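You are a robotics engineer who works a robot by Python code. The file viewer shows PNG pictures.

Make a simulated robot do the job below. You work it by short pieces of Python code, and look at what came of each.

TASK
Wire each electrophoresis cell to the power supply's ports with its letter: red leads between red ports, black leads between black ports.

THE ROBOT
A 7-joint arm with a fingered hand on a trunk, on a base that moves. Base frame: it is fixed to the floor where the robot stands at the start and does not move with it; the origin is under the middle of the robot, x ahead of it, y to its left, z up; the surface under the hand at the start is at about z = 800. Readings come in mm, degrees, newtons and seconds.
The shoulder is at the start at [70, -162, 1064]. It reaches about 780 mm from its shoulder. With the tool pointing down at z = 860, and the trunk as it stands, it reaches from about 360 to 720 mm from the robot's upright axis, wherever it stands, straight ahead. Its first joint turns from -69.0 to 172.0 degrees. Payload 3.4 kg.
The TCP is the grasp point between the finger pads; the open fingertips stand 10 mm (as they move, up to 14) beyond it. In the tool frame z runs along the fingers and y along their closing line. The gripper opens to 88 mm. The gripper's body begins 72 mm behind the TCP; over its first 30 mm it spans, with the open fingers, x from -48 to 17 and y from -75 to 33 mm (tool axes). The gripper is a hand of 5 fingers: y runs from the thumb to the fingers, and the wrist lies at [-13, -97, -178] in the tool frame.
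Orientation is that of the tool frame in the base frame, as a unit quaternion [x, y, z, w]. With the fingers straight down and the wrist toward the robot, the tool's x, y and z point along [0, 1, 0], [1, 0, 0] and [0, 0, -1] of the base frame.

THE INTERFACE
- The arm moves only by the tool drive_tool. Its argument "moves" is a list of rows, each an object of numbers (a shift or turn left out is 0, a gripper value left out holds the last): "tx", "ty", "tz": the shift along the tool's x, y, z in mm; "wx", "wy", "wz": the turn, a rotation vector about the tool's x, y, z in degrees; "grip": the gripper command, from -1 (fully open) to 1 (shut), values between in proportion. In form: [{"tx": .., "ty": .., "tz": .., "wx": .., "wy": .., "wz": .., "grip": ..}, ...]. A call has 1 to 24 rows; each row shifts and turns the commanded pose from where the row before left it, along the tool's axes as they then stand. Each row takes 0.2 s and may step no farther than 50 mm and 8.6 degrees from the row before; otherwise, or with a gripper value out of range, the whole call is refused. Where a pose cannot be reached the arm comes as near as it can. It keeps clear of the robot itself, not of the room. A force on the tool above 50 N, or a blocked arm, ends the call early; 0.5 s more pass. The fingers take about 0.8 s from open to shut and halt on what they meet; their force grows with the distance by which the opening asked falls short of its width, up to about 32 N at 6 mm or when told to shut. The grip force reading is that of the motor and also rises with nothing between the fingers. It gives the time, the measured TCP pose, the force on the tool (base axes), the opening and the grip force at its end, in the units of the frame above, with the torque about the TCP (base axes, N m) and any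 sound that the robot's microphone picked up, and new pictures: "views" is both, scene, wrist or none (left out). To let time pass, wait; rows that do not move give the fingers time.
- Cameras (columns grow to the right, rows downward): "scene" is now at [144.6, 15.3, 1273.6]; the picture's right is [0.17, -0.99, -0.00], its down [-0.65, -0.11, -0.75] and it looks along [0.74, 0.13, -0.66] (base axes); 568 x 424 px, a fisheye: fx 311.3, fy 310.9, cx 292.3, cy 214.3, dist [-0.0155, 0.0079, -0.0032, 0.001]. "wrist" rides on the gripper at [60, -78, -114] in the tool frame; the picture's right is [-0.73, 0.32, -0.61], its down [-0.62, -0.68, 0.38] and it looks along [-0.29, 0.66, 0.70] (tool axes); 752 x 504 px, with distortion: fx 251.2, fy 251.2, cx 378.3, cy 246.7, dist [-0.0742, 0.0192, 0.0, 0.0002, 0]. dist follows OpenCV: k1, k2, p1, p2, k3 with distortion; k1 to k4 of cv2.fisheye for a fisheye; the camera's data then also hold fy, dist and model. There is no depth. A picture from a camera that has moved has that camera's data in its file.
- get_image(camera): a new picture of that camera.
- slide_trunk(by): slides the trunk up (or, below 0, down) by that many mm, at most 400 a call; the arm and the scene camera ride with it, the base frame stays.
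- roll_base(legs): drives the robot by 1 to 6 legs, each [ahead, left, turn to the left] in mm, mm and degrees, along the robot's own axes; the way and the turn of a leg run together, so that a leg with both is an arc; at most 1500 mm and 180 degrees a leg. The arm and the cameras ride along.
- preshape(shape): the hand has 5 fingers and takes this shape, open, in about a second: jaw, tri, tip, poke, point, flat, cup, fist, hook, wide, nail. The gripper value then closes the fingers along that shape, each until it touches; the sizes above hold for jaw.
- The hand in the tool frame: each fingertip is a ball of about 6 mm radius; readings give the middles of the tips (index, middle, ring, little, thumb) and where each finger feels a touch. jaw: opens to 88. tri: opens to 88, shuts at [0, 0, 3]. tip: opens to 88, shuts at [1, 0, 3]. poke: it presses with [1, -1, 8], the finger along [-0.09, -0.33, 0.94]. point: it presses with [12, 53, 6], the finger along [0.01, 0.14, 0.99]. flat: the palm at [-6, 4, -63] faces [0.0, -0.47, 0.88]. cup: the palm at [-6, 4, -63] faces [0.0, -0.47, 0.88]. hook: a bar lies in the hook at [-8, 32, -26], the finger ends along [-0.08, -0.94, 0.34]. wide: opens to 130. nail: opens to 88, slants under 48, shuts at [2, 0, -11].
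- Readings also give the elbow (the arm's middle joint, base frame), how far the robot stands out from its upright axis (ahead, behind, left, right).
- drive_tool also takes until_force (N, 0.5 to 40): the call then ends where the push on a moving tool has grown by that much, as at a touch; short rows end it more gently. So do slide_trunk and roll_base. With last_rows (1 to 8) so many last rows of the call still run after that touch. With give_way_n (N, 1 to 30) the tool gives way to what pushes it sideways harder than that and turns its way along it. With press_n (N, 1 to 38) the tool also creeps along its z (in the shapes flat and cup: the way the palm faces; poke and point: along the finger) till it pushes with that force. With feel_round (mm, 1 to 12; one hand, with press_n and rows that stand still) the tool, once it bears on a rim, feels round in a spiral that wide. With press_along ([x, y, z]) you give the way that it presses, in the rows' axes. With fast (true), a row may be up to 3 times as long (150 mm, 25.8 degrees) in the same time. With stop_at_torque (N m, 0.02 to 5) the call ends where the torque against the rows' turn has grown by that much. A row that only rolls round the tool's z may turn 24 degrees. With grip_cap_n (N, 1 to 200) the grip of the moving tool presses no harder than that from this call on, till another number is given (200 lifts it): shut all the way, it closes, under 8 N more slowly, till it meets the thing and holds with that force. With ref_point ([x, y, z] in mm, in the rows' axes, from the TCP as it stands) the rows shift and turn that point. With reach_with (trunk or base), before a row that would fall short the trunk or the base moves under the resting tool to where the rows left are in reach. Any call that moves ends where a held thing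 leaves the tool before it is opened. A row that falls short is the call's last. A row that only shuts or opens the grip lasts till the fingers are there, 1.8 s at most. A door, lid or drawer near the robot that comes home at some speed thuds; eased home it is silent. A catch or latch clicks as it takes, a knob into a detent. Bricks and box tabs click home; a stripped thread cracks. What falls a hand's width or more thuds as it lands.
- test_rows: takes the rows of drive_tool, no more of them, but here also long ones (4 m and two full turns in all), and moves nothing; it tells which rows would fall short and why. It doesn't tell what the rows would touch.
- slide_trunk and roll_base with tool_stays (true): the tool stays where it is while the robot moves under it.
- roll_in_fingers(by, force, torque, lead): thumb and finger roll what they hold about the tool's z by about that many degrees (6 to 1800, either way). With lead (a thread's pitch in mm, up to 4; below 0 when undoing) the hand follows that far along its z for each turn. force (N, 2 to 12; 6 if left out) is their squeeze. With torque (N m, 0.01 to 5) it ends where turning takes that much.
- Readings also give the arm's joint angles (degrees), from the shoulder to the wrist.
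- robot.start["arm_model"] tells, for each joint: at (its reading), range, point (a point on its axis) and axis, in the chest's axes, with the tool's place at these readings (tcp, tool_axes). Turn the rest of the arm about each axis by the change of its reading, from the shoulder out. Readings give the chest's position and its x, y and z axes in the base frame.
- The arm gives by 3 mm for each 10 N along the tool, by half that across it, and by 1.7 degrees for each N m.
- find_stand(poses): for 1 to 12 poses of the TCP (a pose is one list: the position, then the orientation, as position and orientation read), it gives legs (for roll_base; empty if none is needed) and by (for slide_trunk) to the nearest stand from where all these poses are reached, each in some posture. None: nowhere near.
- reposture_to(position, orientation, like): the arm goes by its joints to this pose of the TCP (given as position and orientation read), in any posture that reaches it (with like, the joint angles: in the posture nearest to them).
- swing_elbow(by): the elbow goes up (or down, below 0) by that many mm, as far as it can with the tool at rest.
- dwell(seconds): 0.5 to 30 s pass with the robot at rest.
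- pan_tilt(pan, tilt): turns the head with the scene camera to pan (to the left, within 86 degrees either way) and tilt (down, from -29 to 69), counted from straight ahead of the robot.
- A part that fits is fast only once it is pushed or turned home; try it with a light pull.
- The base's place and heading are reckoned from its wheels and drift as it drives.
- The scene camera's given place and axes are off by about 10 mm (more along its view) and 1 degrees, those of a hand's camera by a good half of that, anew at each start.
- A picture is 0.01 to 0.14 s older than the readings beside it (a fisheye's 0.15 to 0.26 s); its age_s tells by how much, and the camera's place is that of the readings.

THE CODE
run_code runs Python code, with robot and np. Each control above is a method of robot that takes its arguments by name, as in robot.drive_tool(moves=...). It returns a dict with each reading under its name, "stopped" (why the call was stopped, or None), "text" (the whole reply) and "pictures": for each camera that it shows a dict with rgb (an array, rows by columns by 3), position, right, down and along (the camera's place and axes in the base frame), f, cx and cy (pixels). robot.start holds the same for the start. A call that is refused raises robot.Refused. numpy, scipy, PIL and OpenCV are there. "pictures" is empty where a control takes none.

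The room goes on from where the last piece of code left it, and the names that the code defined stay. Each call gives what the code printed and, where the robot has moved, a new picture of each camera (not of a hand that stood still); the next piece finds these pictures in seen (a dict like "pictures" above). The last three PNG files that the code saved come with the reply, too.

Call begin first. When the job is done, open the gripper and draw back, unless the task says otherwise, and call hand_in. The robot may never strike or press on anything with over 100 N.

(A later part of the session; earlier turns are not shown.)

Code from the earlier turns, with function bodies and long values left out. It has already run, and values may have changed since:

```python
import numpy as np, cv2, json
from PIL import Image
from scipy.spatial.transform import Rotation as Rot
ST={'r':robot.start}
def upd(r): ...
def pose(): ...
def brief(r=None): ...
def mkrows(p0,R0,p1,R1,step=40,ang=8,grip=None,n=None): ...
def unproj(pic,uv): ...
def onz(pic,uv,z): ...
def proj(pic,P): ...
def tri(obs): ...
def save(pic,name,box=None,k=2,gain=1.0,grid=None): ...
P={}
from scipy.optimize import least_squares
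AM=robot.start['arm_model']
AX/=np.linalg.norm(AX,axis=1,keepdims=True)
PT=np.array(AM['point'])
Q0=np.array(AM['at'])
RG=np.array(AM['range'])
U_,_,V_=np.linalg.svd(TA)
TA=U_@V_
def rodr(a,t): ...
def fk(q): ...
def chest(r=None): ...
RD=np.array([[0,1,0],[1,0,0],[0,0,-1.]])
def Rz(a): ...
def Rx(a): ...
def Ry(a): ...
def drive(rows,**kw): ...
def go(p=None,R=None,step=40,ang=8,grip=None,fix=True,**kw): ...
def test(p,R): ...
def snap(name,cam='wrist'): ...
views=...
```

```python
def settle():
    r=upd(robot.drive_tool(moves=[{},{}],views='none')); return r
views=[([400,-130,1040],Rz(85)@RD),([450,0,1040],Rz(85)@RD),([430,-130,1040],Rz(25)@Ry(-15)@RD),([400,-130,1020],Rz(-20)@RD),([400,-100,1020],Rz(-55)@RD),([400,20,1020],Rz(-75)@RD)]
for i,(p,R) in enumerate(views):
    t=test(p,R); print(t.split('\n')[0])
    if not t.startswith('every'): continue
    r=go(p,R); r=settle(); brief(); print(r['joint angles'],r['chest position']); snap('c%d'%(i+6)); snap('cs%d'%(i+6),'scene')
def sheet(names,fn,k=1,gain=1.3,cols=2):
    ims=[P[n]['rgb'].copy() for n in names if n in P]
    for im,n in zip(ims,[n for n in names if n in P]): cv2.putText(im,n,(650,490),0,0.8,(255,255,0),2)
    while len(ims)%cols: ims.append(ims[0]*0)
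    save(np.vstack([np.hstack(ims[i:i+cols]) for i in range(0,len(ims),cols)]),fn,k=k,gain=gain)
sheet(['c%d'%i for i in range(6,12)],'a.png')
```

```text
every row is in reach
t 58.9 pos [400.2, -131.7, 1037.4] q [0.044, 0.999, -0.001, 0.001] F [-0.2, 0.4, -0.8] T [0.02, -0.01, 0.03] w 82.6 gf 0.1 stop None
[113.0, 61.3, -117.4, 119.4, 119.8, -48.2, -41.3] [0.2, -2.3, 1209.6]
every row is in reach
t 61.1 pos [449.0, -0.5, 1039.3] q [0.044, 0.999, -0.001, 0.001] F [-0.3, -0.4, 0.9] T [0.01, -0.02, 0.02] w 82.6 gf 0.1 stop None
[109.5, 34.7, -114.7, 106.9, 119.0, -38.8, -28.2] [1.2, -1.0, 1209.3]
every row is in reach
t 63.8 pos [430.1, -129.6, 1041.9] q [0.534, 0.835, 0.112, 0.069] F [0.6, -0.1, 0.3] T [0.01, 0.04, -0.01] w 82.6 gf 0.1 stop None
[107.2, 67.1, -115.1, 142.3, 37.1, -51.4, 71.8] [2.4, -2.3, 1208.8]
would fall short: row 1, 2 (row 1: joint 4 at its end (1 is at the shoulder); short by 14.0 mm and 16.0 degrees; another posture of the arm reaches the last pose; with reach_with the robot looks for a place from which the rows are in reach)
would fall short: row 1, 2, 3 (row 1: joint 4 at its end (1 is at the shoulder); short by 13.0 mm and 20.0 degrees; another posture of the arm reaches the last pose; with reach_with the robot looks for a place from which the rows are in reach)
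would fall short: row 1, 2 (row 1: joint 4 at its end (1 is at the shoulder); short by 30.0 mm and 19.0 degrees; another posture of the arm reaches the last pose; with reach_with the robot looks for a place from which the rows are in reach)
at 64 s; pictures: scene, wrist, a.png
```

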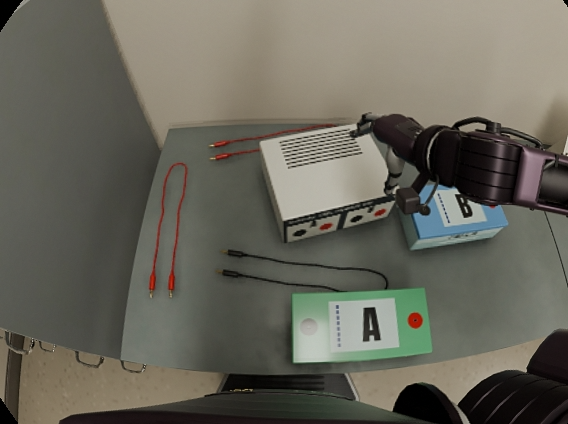

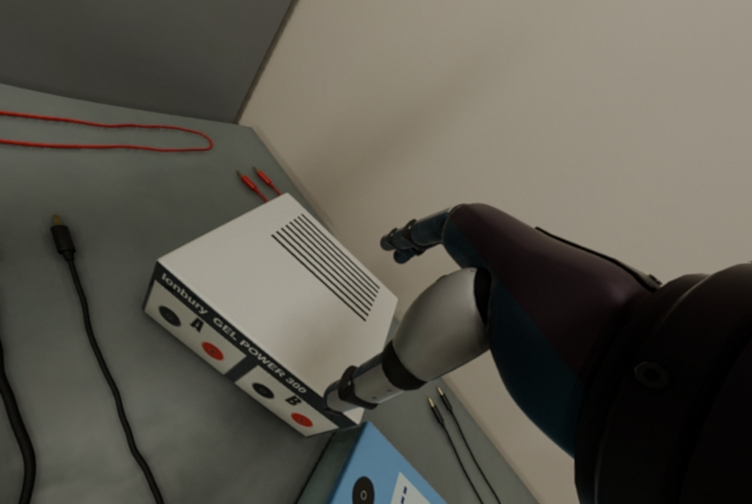

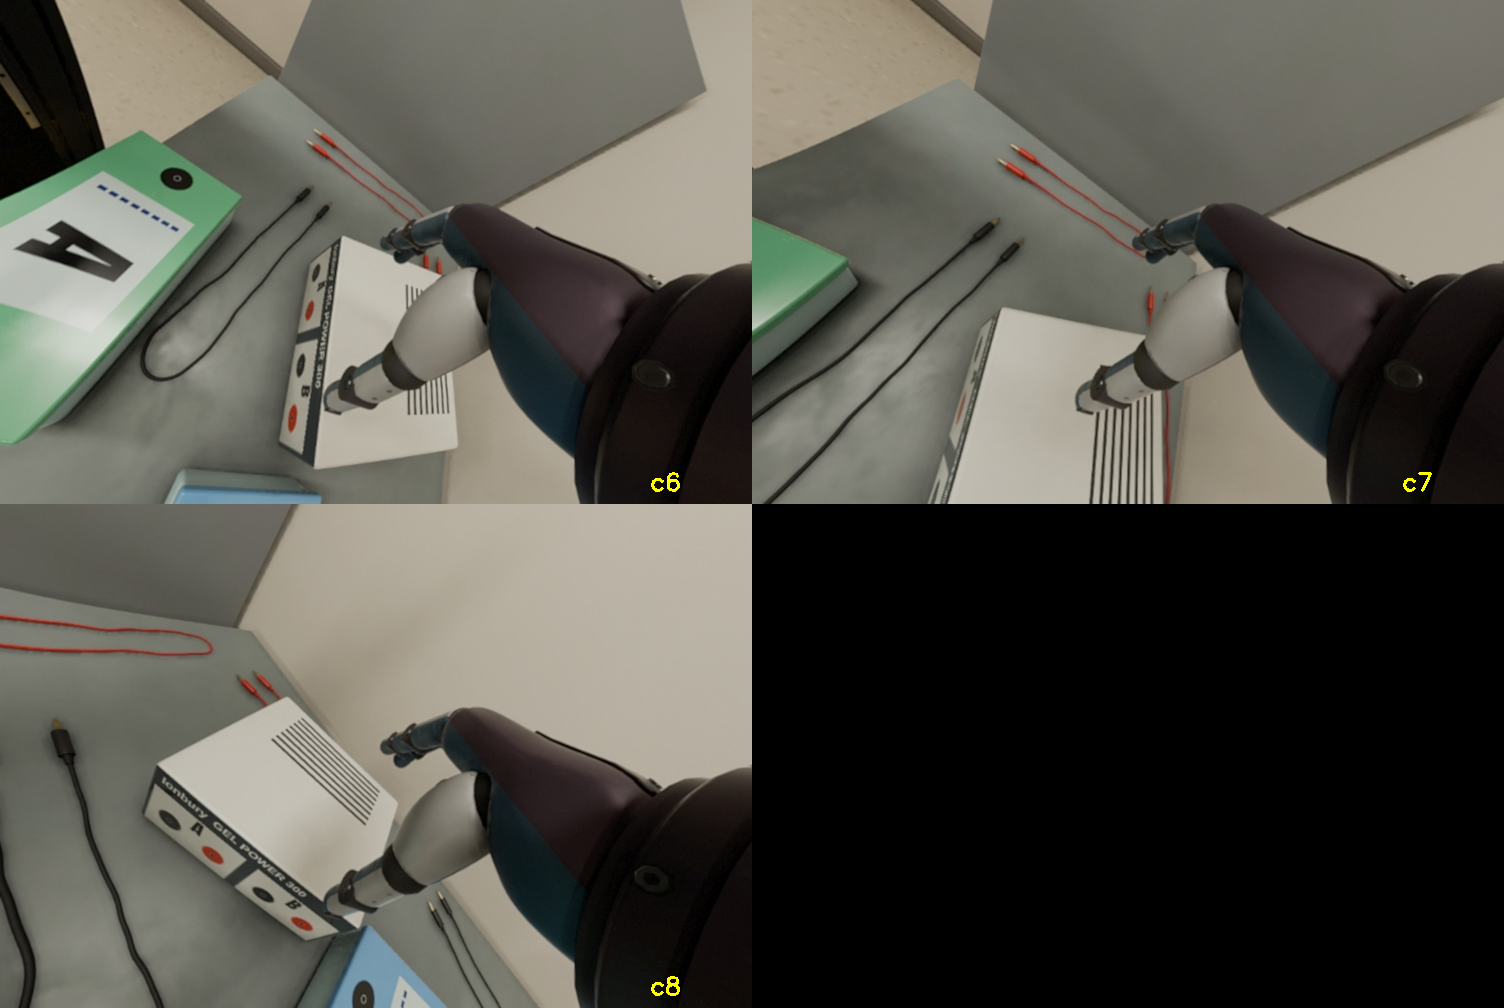

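```python
from scipy import ndimage as ndi
def blob(pic,uv,kind,rad=24,ret=False):
    im=pic['rgb'].astype(float); u,v=int(round(uv[0])),int(round(uv[1]))
    x0,y0=max(u-rad,0),max(v-rad,0); w=im[y0:v+rad+1,x0:u+rad+1]; k=4
    w=cv2.resize(w,None,fx=k,fy=k,interpolation=cv2.INTER_LINEAR)
    f=(w[...,0]-w[...,1])/(w.sum(2)/3+20) if kind=='r' else -w.mean(2)
    cu,cv_=int((uv[0]-x0+.5)*k),int((uv[1]-y0+.5)*k)
    near=f[max(cv_-10,0):cv_+11,max(cu-10,0):cu+11]
    hi=np.percentile(near,80); lo=np.percentile(f,25 if kind=='k' else 40)
    if kind=='r': lo=max(lo,-0.1)
    m=ndi.binary_fill_holes(f>(hi+lo)/2)
    lab,n=ndi.label(m); l=lab[cv_,cu]
    if l==0: return None
    yy,xx=np.nonzero(lab==l)
    c=np.array([(xx.mean()+.5)/k-.5+x0,(yy.mean()+.5)/k-.5+y0])
    if ret: return c,np.stack([(xx+.5)/k-.5+x0,(yy+.5)/k-.5+y0],1)
    return c
OB={'c0':dict(Bk=(468.5,400.5),Br=(521,423),R1a=(65,307),R1b=(112,327),R2a=(314,184),R2b=(308,199)),
'c1':dict(SAk=(251,322),SAr=(292,333),SBk=(336,345),Br=(491,416),R2a=(245,134),R2b=(233,147)),
'c2':dict(SAk=(116,240),SAr=(173,260),SBk=(233,281),SBr=(275,295),Bk=(333,333),R2a=(160,64),R2b=(143,76)),
'c3':dict(SBk=(54,226),SBr=(125,247),Bk=(190,295)),
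'c4':dict(SAk=(201,107),SAr=(211,135),SBk=(225,174),SBr=(238,206),Bk=(235,255),Br=(271,427)),
'c5':dict(SAk=(251,211),SAr=(266,247),SBk=(285,294),SBr=(302,334),R1a=(172,54),R1b=(174,74)),
'c6':dict(Ak=(176,178),SAk=(316,272),SAr=(309,311),SBk=(300,365),SBr=(292,418),R1a=(327,140),R1b=(320,150)),
'c7':dict(R1a=(274,155),R1b=(263,170)),
'c8':dict(SAk=(170,316),SAr=(212,351),SBk=(263,391),SBr=(302,420),R2a=(264,178),R2b=(249,183)),
'cs5':dict(Ar=(414,321),Bk=(422.5,211),Br=(490,204),SAk=(300,233),SAr=(326,227),SBk=(356,219),SBr=(379,213),R1a=(153,283),R1b=(172,283),R2a=(221,145.5),R2b=(222,158)),
's0':dict(SAk=(339,318),SAr=(372.5,314),SBk=(408,308),SBr=(436,303),Bk=(488,300),R1a=(150,344),R1b=(172,349)),
's1':dict(SAk=(222,305),SAr=(244,290),SBk=(269,272),SBr=(289,258),Bk=(329,240),Ar=(360,343.5),R1a=(108,397),R1b=(125,391)),
's2':dict(SAk=(300,221),SAr=(326,214.5),SBk=(356.5,206.5),SBr=(380,201),Bk=(423.5,198.5),Br=(490.5,192.5),Ar=(414.5,308.5),R1a=(153,272),R1b=(172.5,272)),
}
obs=[]
for n,d in OB.items():
    for f,uv in d.items():
        kind='r' if f.endswith('r') or f[0]=='R' else 'k'
        c=blob(P[n],uv,kind,rad=26 if n[0]=='c' and n[1]!='s' else 12)
        if c is None or np.linalg.norm(c-uv)>2.5: print('bad',n,f,uv,c); c=np.array(uv,float)
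        obs.append((n,f,c))
CAL={'radial':np.zeros(6),'fisheye':np.zeros(6)}
def cal(pic,x=None):
    x=CAL[pic['model']] if x is None else x
    q=dict(pic); Rc=np.stack([pic['right'],pic['down'],pic['along']],1)
    u,_,v=np.linalg.svd(Rc);Rc=u@v
    q['position']=np.array(pic['position'])+Rc@x[:3]; R2=Rc@Rot.from_rotvec(np.radians(x[3:])).as_matrix()
    q['right'],q['down'],q['along']=R2.T; return q
def bundle(obs):
    fs=sorted({f for _,f,_ in obs}); X0=np.array([tri([(cal(P[n]),c) for n,g,c in obs if g==f])[0] for f in fs])
    def res(x):
        X=dict(zip(fs,x[12:].reshape(-1,3)));C={n:cal(P[n],x[:6] if P[n]['model']=='radial' else x[6:12]) for n in {o[0] for o in obs}}
        return np.concatenate([proj(C[n],X[f])-c for n,f,c in obs]+[x[:3]/15,x[3:6]/2,x[6:9]/20,x[9:12]/2])
    o=least_squares(res,np.r_[CAL['radial'],CAL['fisheye'],X0.ravel()],loss='soft_l1',f_scale=0.7)
    e=o.fun[:-12].reshape(-1,2); print('rms',np.sqrt((e**2).mean()))
    for (n,f,c),ee in zip(obs,e):
        if np.linalg.norm(ee)>1.2: print('  ',n,f,ee)
    cov=np.linalg.inv(o.jac.T@o.jac)*(e**2).mean()
    print('wrist',o.x[:6].round(2).tolist(),np.sqrt(np.diag(cov))[:6].round(2).tolist());print('scene',o.x[6:12].round(2).tolist())
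    CAL['radial']=o.x[:6];CAL['fisheye']=o.x[6:12]
    return dict(zip(fs,o.x[12:].reshape(-1,3)))
X=bundle(obs)
for k,v in X.items(): print(k,v)
```

```text
bad c0 R1a (65, 307) [ 67.7 305.6]
bad c0 R1b (112, 327) [114.9 323.5]
bad c0 R2a (314, 184) [318.7 187. ]
bad c0 R2b (308, 199) [312.5 201.9]
bad c1 R2a (245, 134) [250.7 135.8]
bad c1 R2b (233, 147) [239.  149.8]
bad c2 R2a (160, 64) [164.9  66.6]
bad c2 R2b (143, 76) [147.   77.5]
bad c5 R1a (172, 54) [175.5  56.1]
bad c5 R1b (174, 74) [176.5  75. ]
bad c7 R1a (274, 155) [278.9 158. ]
bad c7 R1b (263, 170) [267.4 172.9]
bad c8 R2a (264, 178) [266.5 180.3]
bad c8 R2b (249, 183) [251.2 185.4]
rms 0.510414038597205
   c0 R1b [ 0.4 -2.6]
   c1 R2b [1.5 0.6]
   c2 SAk [-1.2 -0.6]
   c2 R2b [ 0.7 -1.3]
   c6 R1a [-1.3 -1.1]
wrist [-1.14, -4.28, 1.33, 0.03, 0.51, 0.53] [1.14, 1.25, 0.78, 0.16, 0.15, 0.09]
scene [14.56, -6.99, 8.17, 0.16, -0.27, -0.59]
Ak [ 339.3 -213.1 1171.6]
Ar [ 223.9 -230.6  864.7]
Bk [ 443.7 -280.2  877. ]
Br [ 465.  -462.6  877.1]
R1a [306.9 274.6 807.6]
R1b [311.1 231.9 805.7]
R2a [674.8 170.8 809.3]
R2b [635.3 161.3 807.1]
SAk [409.1 -28.6 841.7]
SAr [423.8 -80.3 842.3]
SBk [ 442.  -143.6  842.1]
SBr [ 456.7 -195.3  842.6]
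at 64 s; pictures: none, as the robot has not moved
```

```python
def T(*a): 
    x,e=tri([(cal(P[n]),uv) for n,uv in a]); return x,e
print('Ak',T(('c6',(176.5,178.5)),('cs5',(308.5,327)),('s2',(309,314.5))))
print('A BL corner',T(('c6',(241,196)),('cs5',(293,294)),('c5',(120,168)),('c1',(141,446))))
print('A FL corner',T(('c6',(141,131)),('cs5',(293,363))))
print('A BR',T(('c6',(15,442)),('cs5',(424,288.5)),('c5',(88,457))))
print('A FR',onz(cal(P['cs5']),(430.5,353),880))
print('B corners',onz(cal(P['c3']),[(115,342),(203,238),(369,329),(345,423)],877))
print('PS FL',T(('c8',(157,260)),('c2',(58,189)),('c6',(342,237)),('c5',(258,163))))
print('PS BL',T(('c8',(289,194)),('c2',(188,82)),('c1',(292,168)),('c5',(373,163))))
print('PS FR',T(('c3',(159,235)),('c6',(314,468)),('c5',(337,351))))
print('PS BR',T(('c3',(243,118)),('c6',(457,447)),('c8',(398,300)),('c2',(345,179))))
print('table corner BL',T(('c1',(198,59)),('c0',(268,115)),('c8',(251,126)),('cs5',(170,129))))
print('table corner FL',T(('c6',(270,75)),('c7',(207,79)),('cs5',(122,360))))
print('cab top back',T(('c6',(706,90)),('sL',(538,123))))
print('table back right',onz(cal(P['c4']),(450,500),800),'front',onz(cal(P['cs5']),[(300,373),(480,358)],800))
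def ik(p,R,q0,w=0.002):
    def res(q):
        a,B,_=fk(q); return np.r_[(a-p),300*Rot.from_matrix(R.T@B).as_rotvec(),w*(q-q0)]
    o=least_squares(res,np.clip(q0,RG[:,0]+1.1,RG[:,1]-1.1),bounds=(RG[:,0]+1,RG[:,1]-1),max_nfev=60)
    return o.x,np.linalg.norm(o.fun[:6])
def tochest(p,R,stand):
    x,y,h,z=stand; Rb=Rz(h); return Rb.T@(np.array(p,float)-[x,y,z]),Rb.T@R
def margin(q): return np.min(np.minimum(q-RG[:,0],RG[:,1]-q))
def sols(p,R,stand,n=8,seed=0):
    pc,Rc=tochest(p,R,stand); rng=np.random.default_rng(seed); out=[]
    mid=RG.mean(1);half=(RG[:,1]-RG[:,0])/2
    for i in range(n):
        q0=mid+half*rng.uniform(-.7,.7,7)
        def res(q):
            a,B,_=fk(q); return np.r_[(a-pc),300*Rot.from_matrix(Rc.T@B).as_rotvec(),2*((q-mid)/half)**3]
        o=least_squares(res,q0,bounds=(RG[:,0],RG[:,1]),max_nfev=50)
        if np.linalg.norm(o.fun[:6])<1 and not any(np.abs(o.x-s).max()<10 for s in out): out.append(o.x)
    return out
def show(p,R,stand):
    for q in sols(p,R,stand):
        pts=fk(q)[2]; w=pts@Rz(stand[2]).T+[stand[0],stand[1],stand[3]]
        print('   ',q.round(0),'m',round(margin(q)),'elbow',w[3].round(0),'wrist',w[6].round(0))
RS=Rz(15.9-90)@RD
for st in [(0,0,0,1200),(-100,0,0,1200),(-100,100,-20,1250),(-100,-100,0,1100),(-50,100,0,1350)]:
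    print('supply',st); show([400,-90,842],RS,st)
def RV(yaw,tilt=0): # tool x down, z horizontal toward yaw
    return Rz(yaw)@np.array([[0,0,1],[0,1,0],[-1,0,0.]])@Ry(-tilt)
for st in [(-100,-200,0,1100),(-100,-200,0,1250),(-200,-300,0,1100)]:
  for yaw in (0,-30):
    print('cell B',st,yaw); show([444,-280,902],RV(yaw),st)
```

```text
Ak (array([219.7, -42.2, 874. ]), [1.0, 0.6, 0.5])
A BL corner (array([279.3, -13.9, 872.9]), [1.4, 3.5, 1.4, 2.6])
A FL corner (array([160.2, -16.5, 871.3]), [1.9, 1.9])
A BR (array([ 282.4, -252.5,  871.1]), [1.2, 2.8, 1.8])
A FR [ 161.  -249.9  880. ]
B corners [[ 383.4 -262.9  877. ]
 [ 499.1 -248.   877. ]
 [ 526.2 -480.9  877. ]
 [ 411.3 -495.2  877. ]]
PS FL (array([402.6,   0. , 905.8]), [1.1, 0.4, 0.9, 1.5])
PS BL (array([591.4,  54.2, 906. ]), [2.1, 2.2, 2.0, 3.9])
PS FR (array([ 468. , -225.3,  901.3]), [1.1, 0.5, 1.2])
PS BR (array([ 650.6, -172.5,  907.9]), [0.6, 0.5, 0.5, 0.1])
table corner BL (array([754.8, 339.2, 800.5]), [3.8, 0.6, 1.8, 1.5])
table corner FL (array([136.2, 331.5, 796.9]), [2.0, 3.7, 4.4])
cab top back (array([ 751.9,  399.8, 1321.6]), [2.7, 2.7])
table back right [ 757.6 -698.6  800. ] front [[ 143.1  -30.8  800. ]
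 [ 137.3 -403.4  800. ]]
supply (0, 0, 0, 1200)
    [ 101.    0. -145.  109.  -97.   71.    1.] m 2 elbow [ 377. -146. 1238.] wrist [370. -32. 976.]
supply (-100, 0, 0, 1200)
    [  96.    3. -141.   85.   85.  -74.  157.] m 6 elbow [ 279. -160. 1211.] wrist [370. -32. 976.]
    [  97.    2. -142.   85.  -94.   73.  -23.] m 5 elbow [ 279. -157. 1214.] wrist [370. -32. 976.]
supply (-100, 100, -20, 1250)
    [  82.   -5. -133.   65. -110.   73.  -41.] m 8 elbow [ 209. -132. 1189.] wrist [370. -32. 976.]
supply (-100, -100, 0, 1100)
    [ 110.  -13. -140.   79.  108.  -78.  151.] m 3 elbow [ 256. -176. 1184.] wrist [370. -32. 976.]
    [ 111.  -13. -140.   79.  -72.   78.  -29.] m 3 elbow [ 256. -176. 1184.] wrist [370. -32. 976.]
supply (-50, 100, 0, 1350)
    [  66.   22. -126.   78.   50.  -77.  156.] m 4 elbow [ 282. -157. 1215.] wrist [370. -32. 976.]
    [ 11. -16.  10.  78. -53. -74.  74.] m 7 elbow [ 103.   19. 1062.] wrist [370. -32. 976.]
    [  71.   18. -136.   78. -124.   71.  -19.] m 10 elbow [ 295. -140. 1232.] wrist [370. -32. 976.]
cell B (-100, -200, 0, 1100) 0
    [ 21.  43. -41. 117.   0. -15. -45.] m 27 elbow [  77. -557.  885.] wrist [ 310. -344.  915.]
    [ 15.  35. -29. 117.  30. -18. -81.] m 27 elbow [  59. -527.  854.] wrist [ 310. -344.  915.]
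    [ 29.  48. -51. 117. -23. -17. -16.] m 27 elbow [  93. -574.  911.] wrist [ 310. -344.  915.]
    [   7.   16.  -10.  117. -126.   35.   60.] m 27 elbow [  35. -442.  808.] wrist [ 310. -344.  915.]
cell B (-100, -200, 0, 1100) -30
    [ 11.  14. -31. 119. -32. -43. -47.] m 25 elbow [  51. -420.  807.] wrist [ 296. -268.  915.]
cell B (-100, -200, 0, 1250) 0
    [  18.   36.  -52.   89.   52.   16. -104.] m 55 elbow [  69. -524. 1006.] wrist [ 310. -344.  915.]
    [  6.  23. -27.  89. -43.  14. -24.] m 46 elbow [  27. -471.  966.] wrist [ 310. -344.  915.]
    [  3.  14. -14.  89. -72.  24.  -4.] m 37 elbow [  11. -429.  950.] wrist [ 310. -344.  915.]
    [ 10.  29. -36.  89.  -7.  11. -54.] m 52 elbow [  40. -494.  979.] wrist [ 310. -344.  915.]
cell B (-100, -200, 0, 1250) -30
    [  26.   28.  -71.   91.  115.   55. -163.] m 9 elbow [ 105. -483.  999.] wrist [ 296. -268.  915.]
    [ -3.  -9.  -7.  91. -37.   0. -62.] m 14 elbow [ -17. -310.  944.] wrist [ 296. -268.  915.]
    [ 12.  21. -48.  91. -74. -38.   8.] m 43 elbow [  52. -450.  964.] wrist [ 296. -268.  915.]
    [  3.   8. -28.  91. -82. -21.   1.] m 31 elbow [   8. -392.  944.] wrist [ 296. -268.  915.]
cell B (-200, -300, 0, 1100) 0
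    [ 44.  24. -57.  90. -14. -15. -28.] m 47 elbow [  83. -565.  901.] wrist [ 310. -344.  915.]
    [ 37.  19. -45.  90.  13. -15. -64.] m 42 elbow [  66. -543.  875.] wrist [ 310. -344.  915.]
    [  27.    4.  -22.   90. -135.   26.   63.] m 27 elbow [  34. -473.  838.] wrist [ 310. -344.  915.]
cell B (-200, -300, 0, 1100) -30
    [ 33.   1. -42.  86. -43. -42. -30.] m 24 elbow [  55. -448.  852.] wrist [ 296. -268.  915.]
    [ 39.   7. -53.  86. -41. -49. -20.] m 30 elbow [  77. -475.  870.] wrist [ 296. -268.  915.]
at 64 s; pictures: none, as the robot has not moved
```

```python
import time
t0=time.time()
for roll in (10,25):
  for st in [(-100,0,0,1200),(-100,100,-20,1250),(-100,0,-30,1250),(0,100,-30,1300),(-50,0,-20,1380)]:
    print('supply',roll,st); show([420,-130,842],RS@Rx(roll),st)
print(time.time()-t0)
```

```text
supply 10 (-100, 0, 0, 1200)
    [  94.   18. -132.   85.   80.  -71.  146.] m 10 elbow [ 270. -236. 1200.] wrist [397. -95. 985.]
    [  95.   17. -135.   85.  -99.   69.  -34.] m 12 elbow [ 271. -231. 1205.] wrist [397. -95. 985.]
supply 10 (-100, 100, -20, 1250)
    [  78.    4. -119.   58.   68.  -70.  122.] m 11 elbow [ 192. -177. 1170.] wrist [397. -95. 985.]
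    [  79.    3. -124.   58. -108.   68.  -57.] m 13 elbow [ 195. -173. 1178.] wrist [397. -95. 985.]
supply 10 (-100, 0, -30, 1250)
    [ 64. -23. -98.  32.  47. -79. 111.] m 0 elbow [ 163. -169. 1125.] wrist [397. -96. 985.]
    [  65.  -23. -101.   33. -129.   79.  -69.] m 0 elbow [ 165. -170. 1128.] wrist [397. -96. 985.]
supply 10 (0, 100, -30, 1300)
    [  72.    3. -122.   74.   56.  -72.  135.] m 9 elbow [ 235. -213. 1191.] wrist [397. -95. 985.]
    [  75.    1. -128.   74. -120.   68.  -42.] m 13 elbow [ 244. -206. 1205.] wrist [397. -95. 985.]
supply 10 (-50, 0, -20, 1380)
    [ 39. -12. -63.  34.   4. -74. 109.] m 7 elbow [ 175. -159. 1157.] wrist [397. -96. 985.]
    [  54.  -12. -116.   34. -126.   66.  -54.] m 11 elbow [ 210. -173. 1197.] wrist [397. -95. 985.]
supply 25 (-100, 0, 0, 1200)
    [  89.   28. -122.   84.   83.  -66.  134.] m 15 elbow [ 253. -286. 1181.] wrist [ 408. -132.  990.]
    [  90.   28. -124.   84.  -96.   65.  -46.] m 16 elbow [ 254. -284. 1186.] wrist [ 408. -132.  990.]
supply 25 (-100, 100, -20, 1250)
    [  76.    9. -112.   52.   80.  -65.  105.] m 16 elbow [ 182. -196. 1163.] wrist [ 408. -132.  990.]
    [  77.    8. -115.   52.  -97.   64.  -74.] m 17 elbow [ 185. -194. 1168.] wrist [ 408. -132.  990.]
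supply 25 (-100, 0, -30, 1250)
    [  68.  -20. -103.   29.   72.  -71.  101.] m 3 elbow [ 169. -189. 1138.] wrist [ 407. -132.  990.]
    [  69.  -20. -109.   29. -103.   70.  -78.] m 3 elbow [ 170. -189. 1143.] wrist [ 407. -132.  990.]
supply 25 (0, 100, -30, 1300)
    [  70.    9. -113.   71.   66.  -64.  119.] m 17 elbow [ 215. -239. 1183.] wrist [ 408. -132.  990.]
    [  72.    8. -118.   71. -111.   61.  -60.] m 20 elbow [ 222. -236. 1194.] wrist [ 408. -132.  990.]
supply 25 (-50, 0, -20, 1380)
    [ 51.  -5. -94.  36.  52. -63. 110.] m 18 elbow [ 201. -206. 1187.] wrist [ 408. -132.  990.]
    [ 37. -11. -41.  36.   4. -72.  92.] m 9 elbow [ 170. -171. 1152.] wrist [ 408. -132.  990.]
    [  55.   -5. -108.   36. -116.   59.  -67.] m 18 elbow [ 210. -206. 1199.] wrist [ 407. -132.  990.]
9.907364845275879
at 64 s; pictures: none, as the robot has not moved
```

```python
r=upd(robot.roll_base(legs=[[-100,0,0]])); brief(); print(r['robot x, y, heading'])
r=go([370,60,1000],RD); r=settle(); brief(); snap('k1')
r=go([360,120,900],RD,grip=-0.2); r=settle(); brief(); print(r['joint angles']); snap('k2')
sheet(['k1','k2'],'a.png')
```

```text
t 65.6 pos [332.1, -129.9, 1040.7] q [0.534, 0.835, 0.112, 0.069] F [0.0, 0.3, 0.4] T [-0.04, 0.0, 0.0] w 82.6 gf 0.0 stop None
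[-99.2, -1.4, 0.0]
off by 3.3 0.2 
t 67.7 pos [371.7, 62.4, 1001.5] q [0.708, 0.707, 0.0, 0.0] F [-0.4, -0.3, -0.5] T [-0.01, -0.02, 0.02] w 82.6 gf 0.0 stop None
off by 3.6 0.1 
t 69.4 pos [356.0, 119.0, 900.1] q [0.708, 0.707, 0.0, 0.0] F [-0.5, -0.3, -0.4] T [-0.02, 0.03, 0.0] w 52.9 gf 0.1 stop None
[91.5, -2.2, -117.7, 99.4, 49.1, -75.0, 116.4]
at 69 s; pictures: scene, wrist, a.png
```

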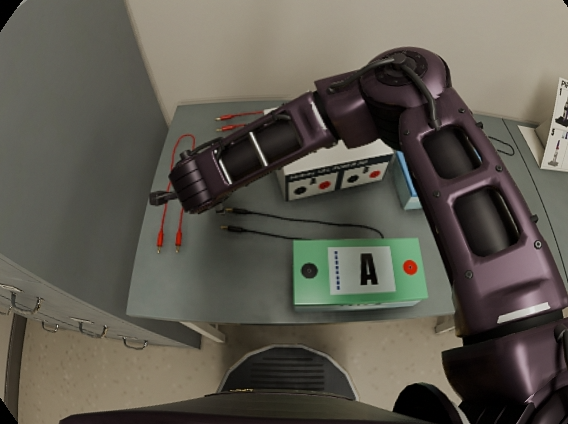

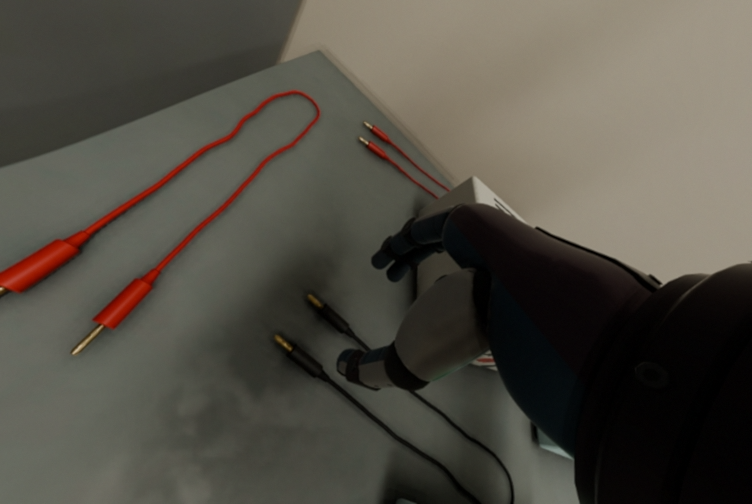

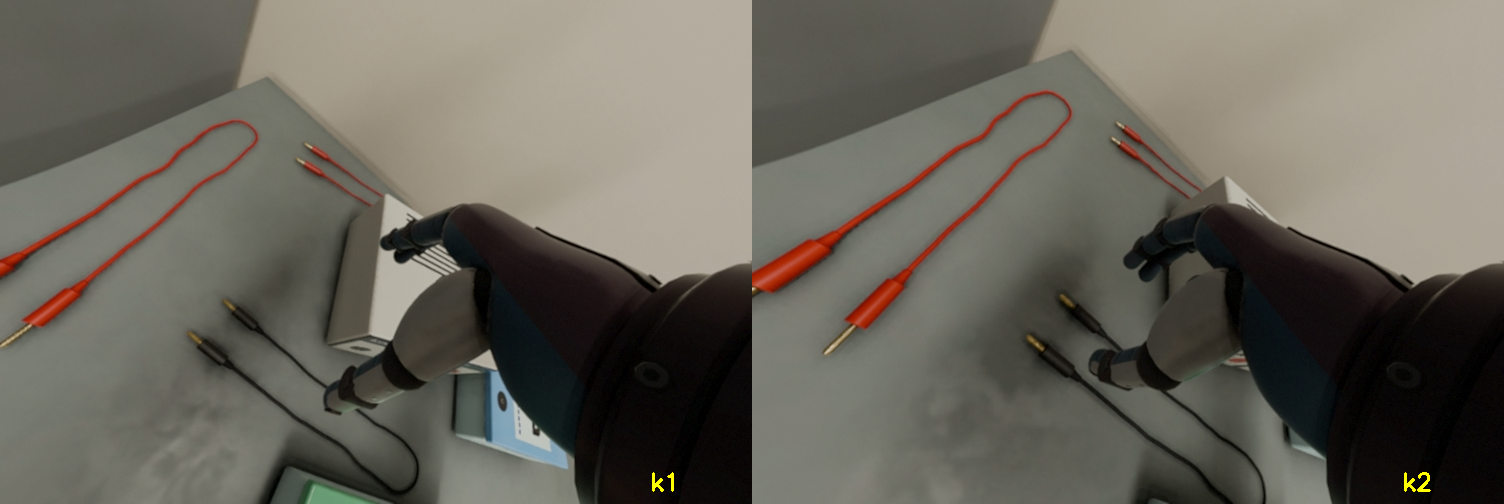

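```python
def go(p=None,R=None,step=40,ang=8,grip=None,fix=1,tol=0.8,**kw):
    p0,R0=pose(); p=p0 if p is None else np.array(p,float); R=R0 if R is None else R
    r=drive(mkrows(p0,R0,p,R,step,ang,grip)+[{},{}],**kw)
    for i in range(fix+1):
        p1,R1=pose(); e=np.linalg.norm(p1-p); a=np.degrees(Rot.from_matrix(R1.T@R).magnitude())
        if r['stopped'] or e>8 or a>4 or i==fix or (e<tol and a<0.5): break
        r=drive(mkrows(p1,R1,p,R)+[{},{}],**kw)
    if e>2 or a>1: print('off by',round(e,1),round(a,1), r['text'][:400] if e>8 or a>4 else '')
    return r
def topview(pic,c,size=160,z=806,k=6,gain=1.6,ex=(0,-1,0),ey=(-1,0,0),grid=10,fn=None):
    # rectified view of a plane through (c,z); picture right = ex, picture down = ey
    pic=cal(pic); n=int(size*k); g=(np.arange(n)-n/2+.5)/k
    c3=np.array([c[0],c[1],z if len(c)==2 else c[2]],float)
    A,B=np.meshgrid(g,g); W=c3+A[...,None]*np.array(ex)+B[...,None]*np.array(ey)
    uv=proj(pic,W.reshape(-1,3)).reshape(n,n,2).astype(np.float32)
    im=cv2.remap(pic['rgb'],uv[...,0],uv[...,1],cv2.INTER_CUBIC)
    im=np.ascontiguousarray((255*(im/255.)**(1/gain)).astype(np.uint8))
    if grid:
        m=int(size/2//grid)
        for i in range(-m,m+1):
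            X=int(n/2+i*grid*k)
            for j in range(-m,m+1): cv2.drawMarker(im,(X,int(n/2+j*grid*k)),(0,255,255) if i or j else (255,0,255),cv2.MARKER_CROSS,5 if i or j else 11,1)
            cv2.putText(im,str(i*grid),(X-10,12),0,0.4,(255,255,0),1); cv2.putText(im,str(i*grid),(2,X+4),0,0.4,(255,255,0),1)
    if fn: Image.fromarray(im).save(fn)
    return im
save(np.hstack([topview(P['k1'],(350,140),120),topview(P['k2'],(350,140),120)]),'a.png',k=1)
save(np.hstack([topview(P['k1'],(310,240),120),topview(P['k2'],(310,240),120)]),'b.png',k=1)
```

```text
at 69 s; pictures: a.png, b.png
```

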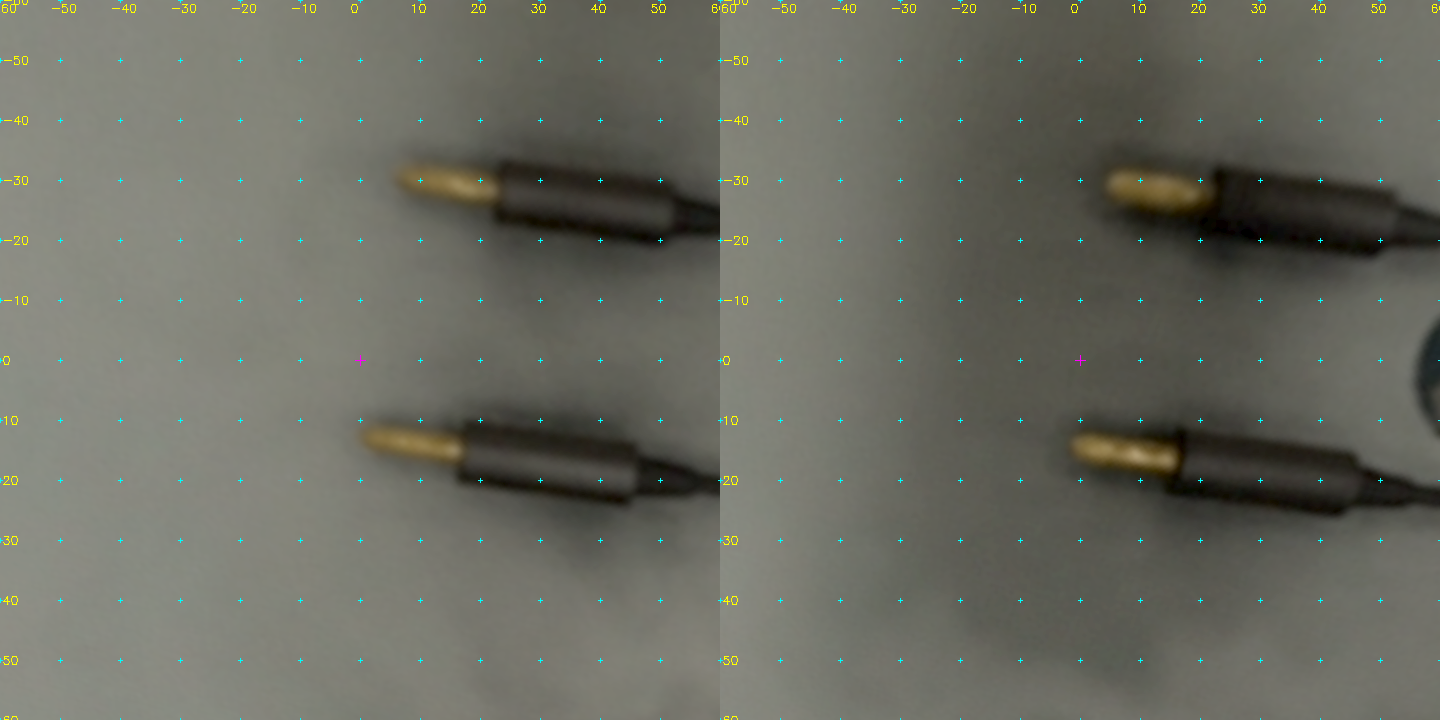

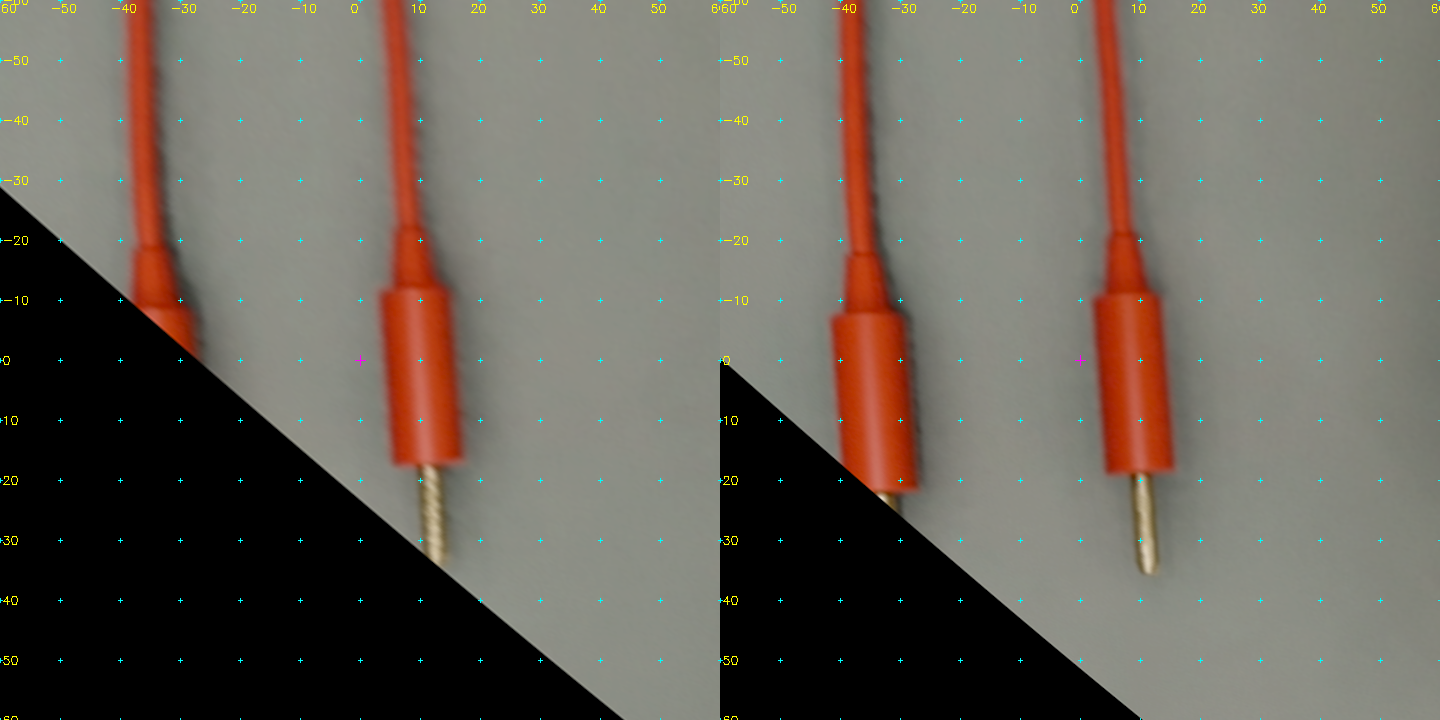

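```python
def RGR(yaw,tilt=8): return Rz(yaw-90)@RD@Ry(tilt)
def dirv(yaw): return np.array([np.cos(np.radians(yaw)),np.sin(np.radians(yaw)),0])
yaw=83; sh=np.array([377.5,117.5,805.3]); g=sh-19*dirv(yaw)
r=go([g[0],g[1],835],RGR(yaw),grip=0.3); brief(); print(r['fingertips'],r['joint angles'])
pic=snap('k3')
def overlay(pic,fn,box=(280,200,460,380),k=5,pts=(),gain=2.0):
    c=cal(pic); p,R=pic['tool']; x0,y0,x1,y1=[int(v) for v in box]
    im=cv2.resize(pic['rgb'][y0:y1,x0:x1],None,fx=k,fy=k,interpolation=cv2.INTER_CUBIC)
    im=np.ascontiguousarray((255*(im/255.)**(1/gain)).astype(np.uint8))
    for i in (0,1,4):
        W=p+R@np.array(pic['st']['fingertips'][i]); uv=proj(c,W); rr=np.linalg.norm(proj(c,W+6*c['right'])-uv)
        cv2.circle(im,(int((uv[0]-x0+.5)*k),int((uv[1]-y0+.5)*k)),int(rr*k),(0,255,0),1)
    for W in pts:
        uv=proj(c,W); cv2.drawMarker(im,(int((uv[0]-x0+.5)*k),int((uv[1]-y0+.5)*k)),(255,0,255),cv2.MARKER_CROSS,9,1)
    if fn: Image.fromarray(im).save(fn)
    return im
def plugview(pic,sh,yaw,size=90,k=8,**kw):
    d=dirv(yaw); return topview(pic,sh,size,k=k,ex=-d,ey=np.cross([0,0,-1],-d),**kw)
save(np.hstack([overlay(pic,None,k=4,pts=[sh,sh+17*dirv(yaw),sh-30*dirv(yaw)]),plugview(pic,sh,yaw)]),'a.png',k=1)
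```

```text
t 71.2 pos [374.8, 99.2, 834.9] q [0.748, 0.661, 0.051, -0.046] F [0.4, 0.5, 1.0] T [0.02, 0.02, 0.0] w 29.5 gf 0.0 stop None
[[7.9, 20.5, 3.3], [-6.5, 21.3, 2.7], [-21.2, -5.9, -46.5], [-29.8, -6.3, -52.1], [0.3, -21.7, 3.7]] [80.2, 2.0, -121.4, 92.9, 35.9, -68.5, 125.6]
at 71 s; pictures: scene, wrist, a.png
```

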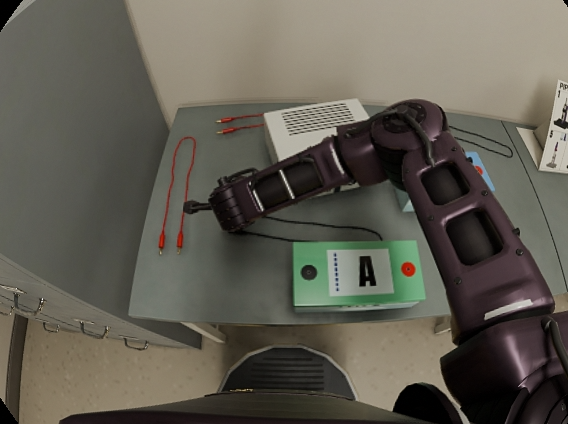

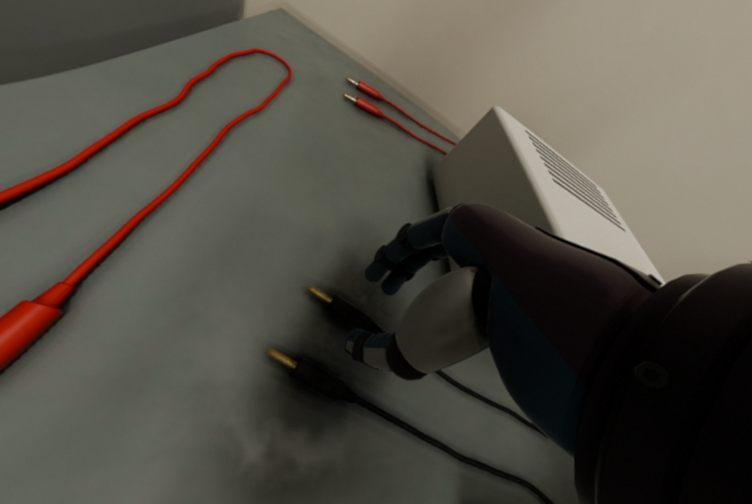

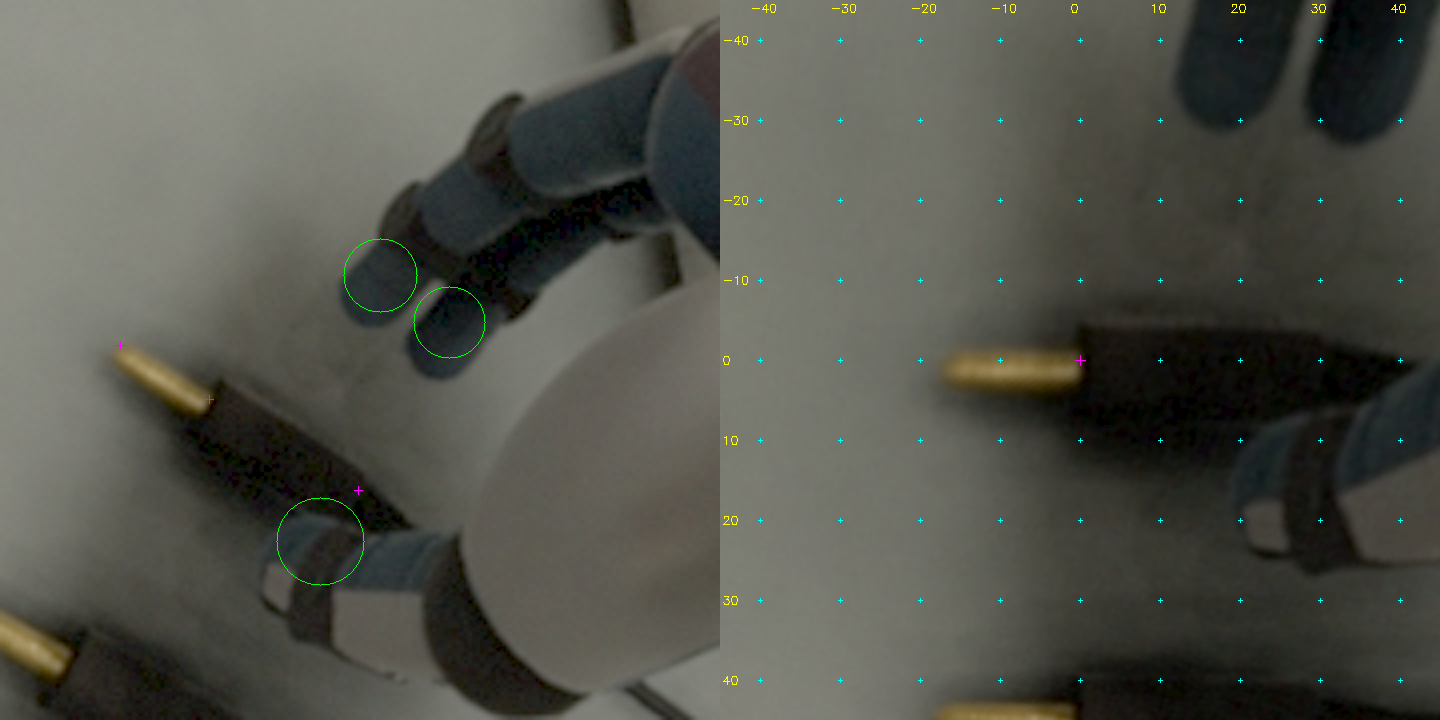

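```python
def shift(d,step=40,**kw):
    p0,R0=pose(); return drive(mkrows(p0,R0,p0+np.array(d,float),R0,step),**kw)
g=g+np.array([-1,0,0])
r=go([g[0],g[1],818],RGR(yaw)); brief()
r=shift([0,0,-14],step=1.5,until_force=3); brief(); print(r['text'])
r=settle(); brief()
pic=snap('k4')
save(np.hstack([overlay(pic,None,k=4,pts=[sh,sh+17*dirv(yaw),sh-30*dirv(yaw)]),plugview(pic,sh,yaw)]),'a.png',k=1)
```

```text
t 72.6 pos [373.6, 98.8, 817.0] q [0.748, 0.661, 0.051, -0.046] F [0.0, 0.3, -1.0] T [-0.02, 0.03, 0.01] w 29.5 gf 0.1 stop None
STOPPED stopped in row 6: the force on the tool changed by as much as was asked; the commanded pose now lies on the row's line, as far along as the tool got
t 74.2 pos [374.1, 98.3, 811.6] q [0.747, 0.661, 0.054, -0.045] F [0.0, 0.6, 1.9] T [-0.02, -0.03, 0.02] w 29.8 gf 0.0 stop stopped in row 6: the force on the tool changed by as much as was asked; the commanded pose now lies on the row's line, as far along as the tool got
clock: 74.2
position: [374.1, 98.3, 811.6]
orientation: [0.747, 0.661, 0.054, -0.045]
force: [0.0, 0.6, 1.9]
wrist_torque: [-0.02, -0.03, 0.02]
width: 29.8
gripper_force: 0.0
shape: tri
fingertips: [[7.9, 20.5, 3.3], [-6.5, 21.3, 2.7], [-21.2, -5.9, -46.5], [-29.8, -6.3, -52.1], [0.3, -21.7, 3.7]]
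touch: [-, [-10.6, 19.8, 9.5], -, -, -]
joint angles: [75.5, 2.3, -120.4, 89.8, 31.9, -68.3, 124.4]
elbow: [264.5, -151.2, 1121.3]
joints allow a turn about the tool's z of: [80.0, -150.0]
trunk travel left (down, up): [-700.0, 240.0]
robot x, y, heading: [-99.3, -1.4, 0.0]
stands out: [523.0, 261.0, 261.0, 261.0]
chest position: [-98.3, -0.7, 1214.3]
chest axes: [[1.0, -0.0003, -0.0008], [0.0003, 1.0, 0.0008], [0.0008, -0.0008, 1.0]]
head pan, tilt: [-0.1, 60.0]
stopped in row 6: the force on the tool changed by as much as was asked; the commanded pose now lies on the row's line, as far along as the tool got
t 74.9 pos [373.8, 98.0, 811.7] q [0.747, 0.661, 0.053, -0.045] F [0.4, 0.7, 1.9] T [-0.02, -0.03, 0.0] w 29.8 gf 0.1 stop None
at 75 s; pictures: scene, wrist, a.png
```

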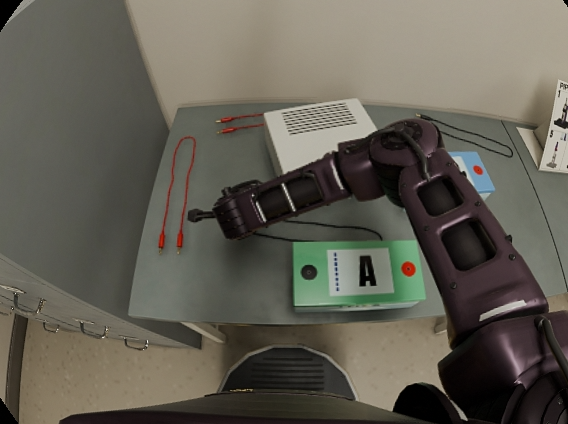

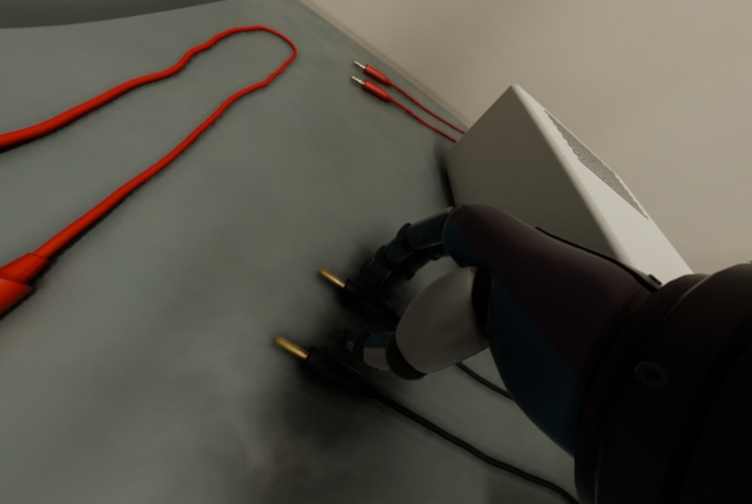

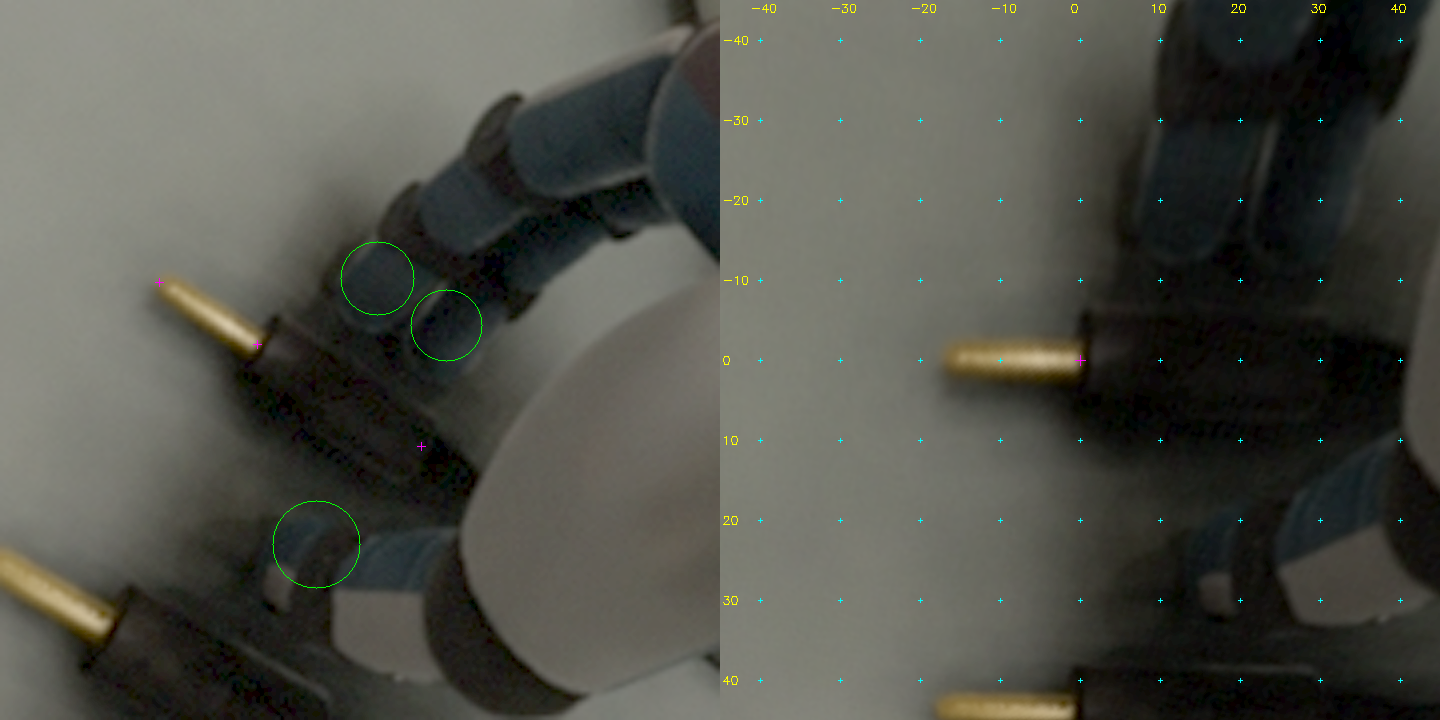

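```python
r=upd(robot.drive_tool(moves=[{'grip':0.6}],grip_cap_n=15)); brief(); print(r['fingertips'],r.get('touch'))
r=upd(robot.drive_tool(moves=[{'grip':1}])); brief(); print(r['fingertips'],r.get('touch'))
r=settle(); brief(); print(r['fingertips'],r.get('touch'))
pic=snap('k5')
save(np.hstack([overlay(pic,None,k=4,pts=[sh,sh+17*dirv(yaw),sh-30*dirv(yaw)]),plugview(pic,sh,yaw)]),'a.png',k=1)
```

```text
t 76.1 pos [373.6, 98.1, 812.0] q [0.747, 0.661, 0.053, -0.045] F [0.9, 0.1, 0.7] T [0.02, -0.01, 0.0] w 15.4 gf 0.1 stop None
[[6.7, 13.3, 2.3], [-9.0, 11.7, 1.4], [-20.7, -5.6, -48.4], [-29.7, -7.1, -53.1], [-0.2, -10.6, 0.6]] None
t 77.5 pos [373.6, 98.0, 811.9] q [0.747, 0.661, 0.053, -0.045] F [-0.4, 0.6, 0.8] T [0.01, -0.02, -0.01] w 5.8 gf 14.9 stop None
[[7.9, 9.2, 2.8], [-6.0, 9.7, 2.5], [-19.8, -5.9, -51.1], [-30.2, -6.3, -55.7], [-0.5, -9.2, 2.6]] [[7.1, 5.3, 3.8], [-7.3, 5.8, 4.5], None, None, [-1.1, -4.7, 4.2]]
t 78.0 pos [373.7, 98.0, 812.0] q [0.747, 0.661, 0.053, -0.045] F [0.2, 0.5, 1.3] T [0.04, 0.02, -0.03] w 6.0 gf 15.0 stop None
[[7.9, 9.2, 2.8], [-6.0, 9.7, 2.5], [-20.5, -6.2, -52.6], [-30.2, -5.7, -57.8], [-0.5, -9.2, 2.6]] [[7.9, 5.0, 4.0], [-5.8, 5.8, 3.9], None, None, [-0.7, -6.2, 3.7]]
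at 78 s; pictures: scene, wrist, a.png
```

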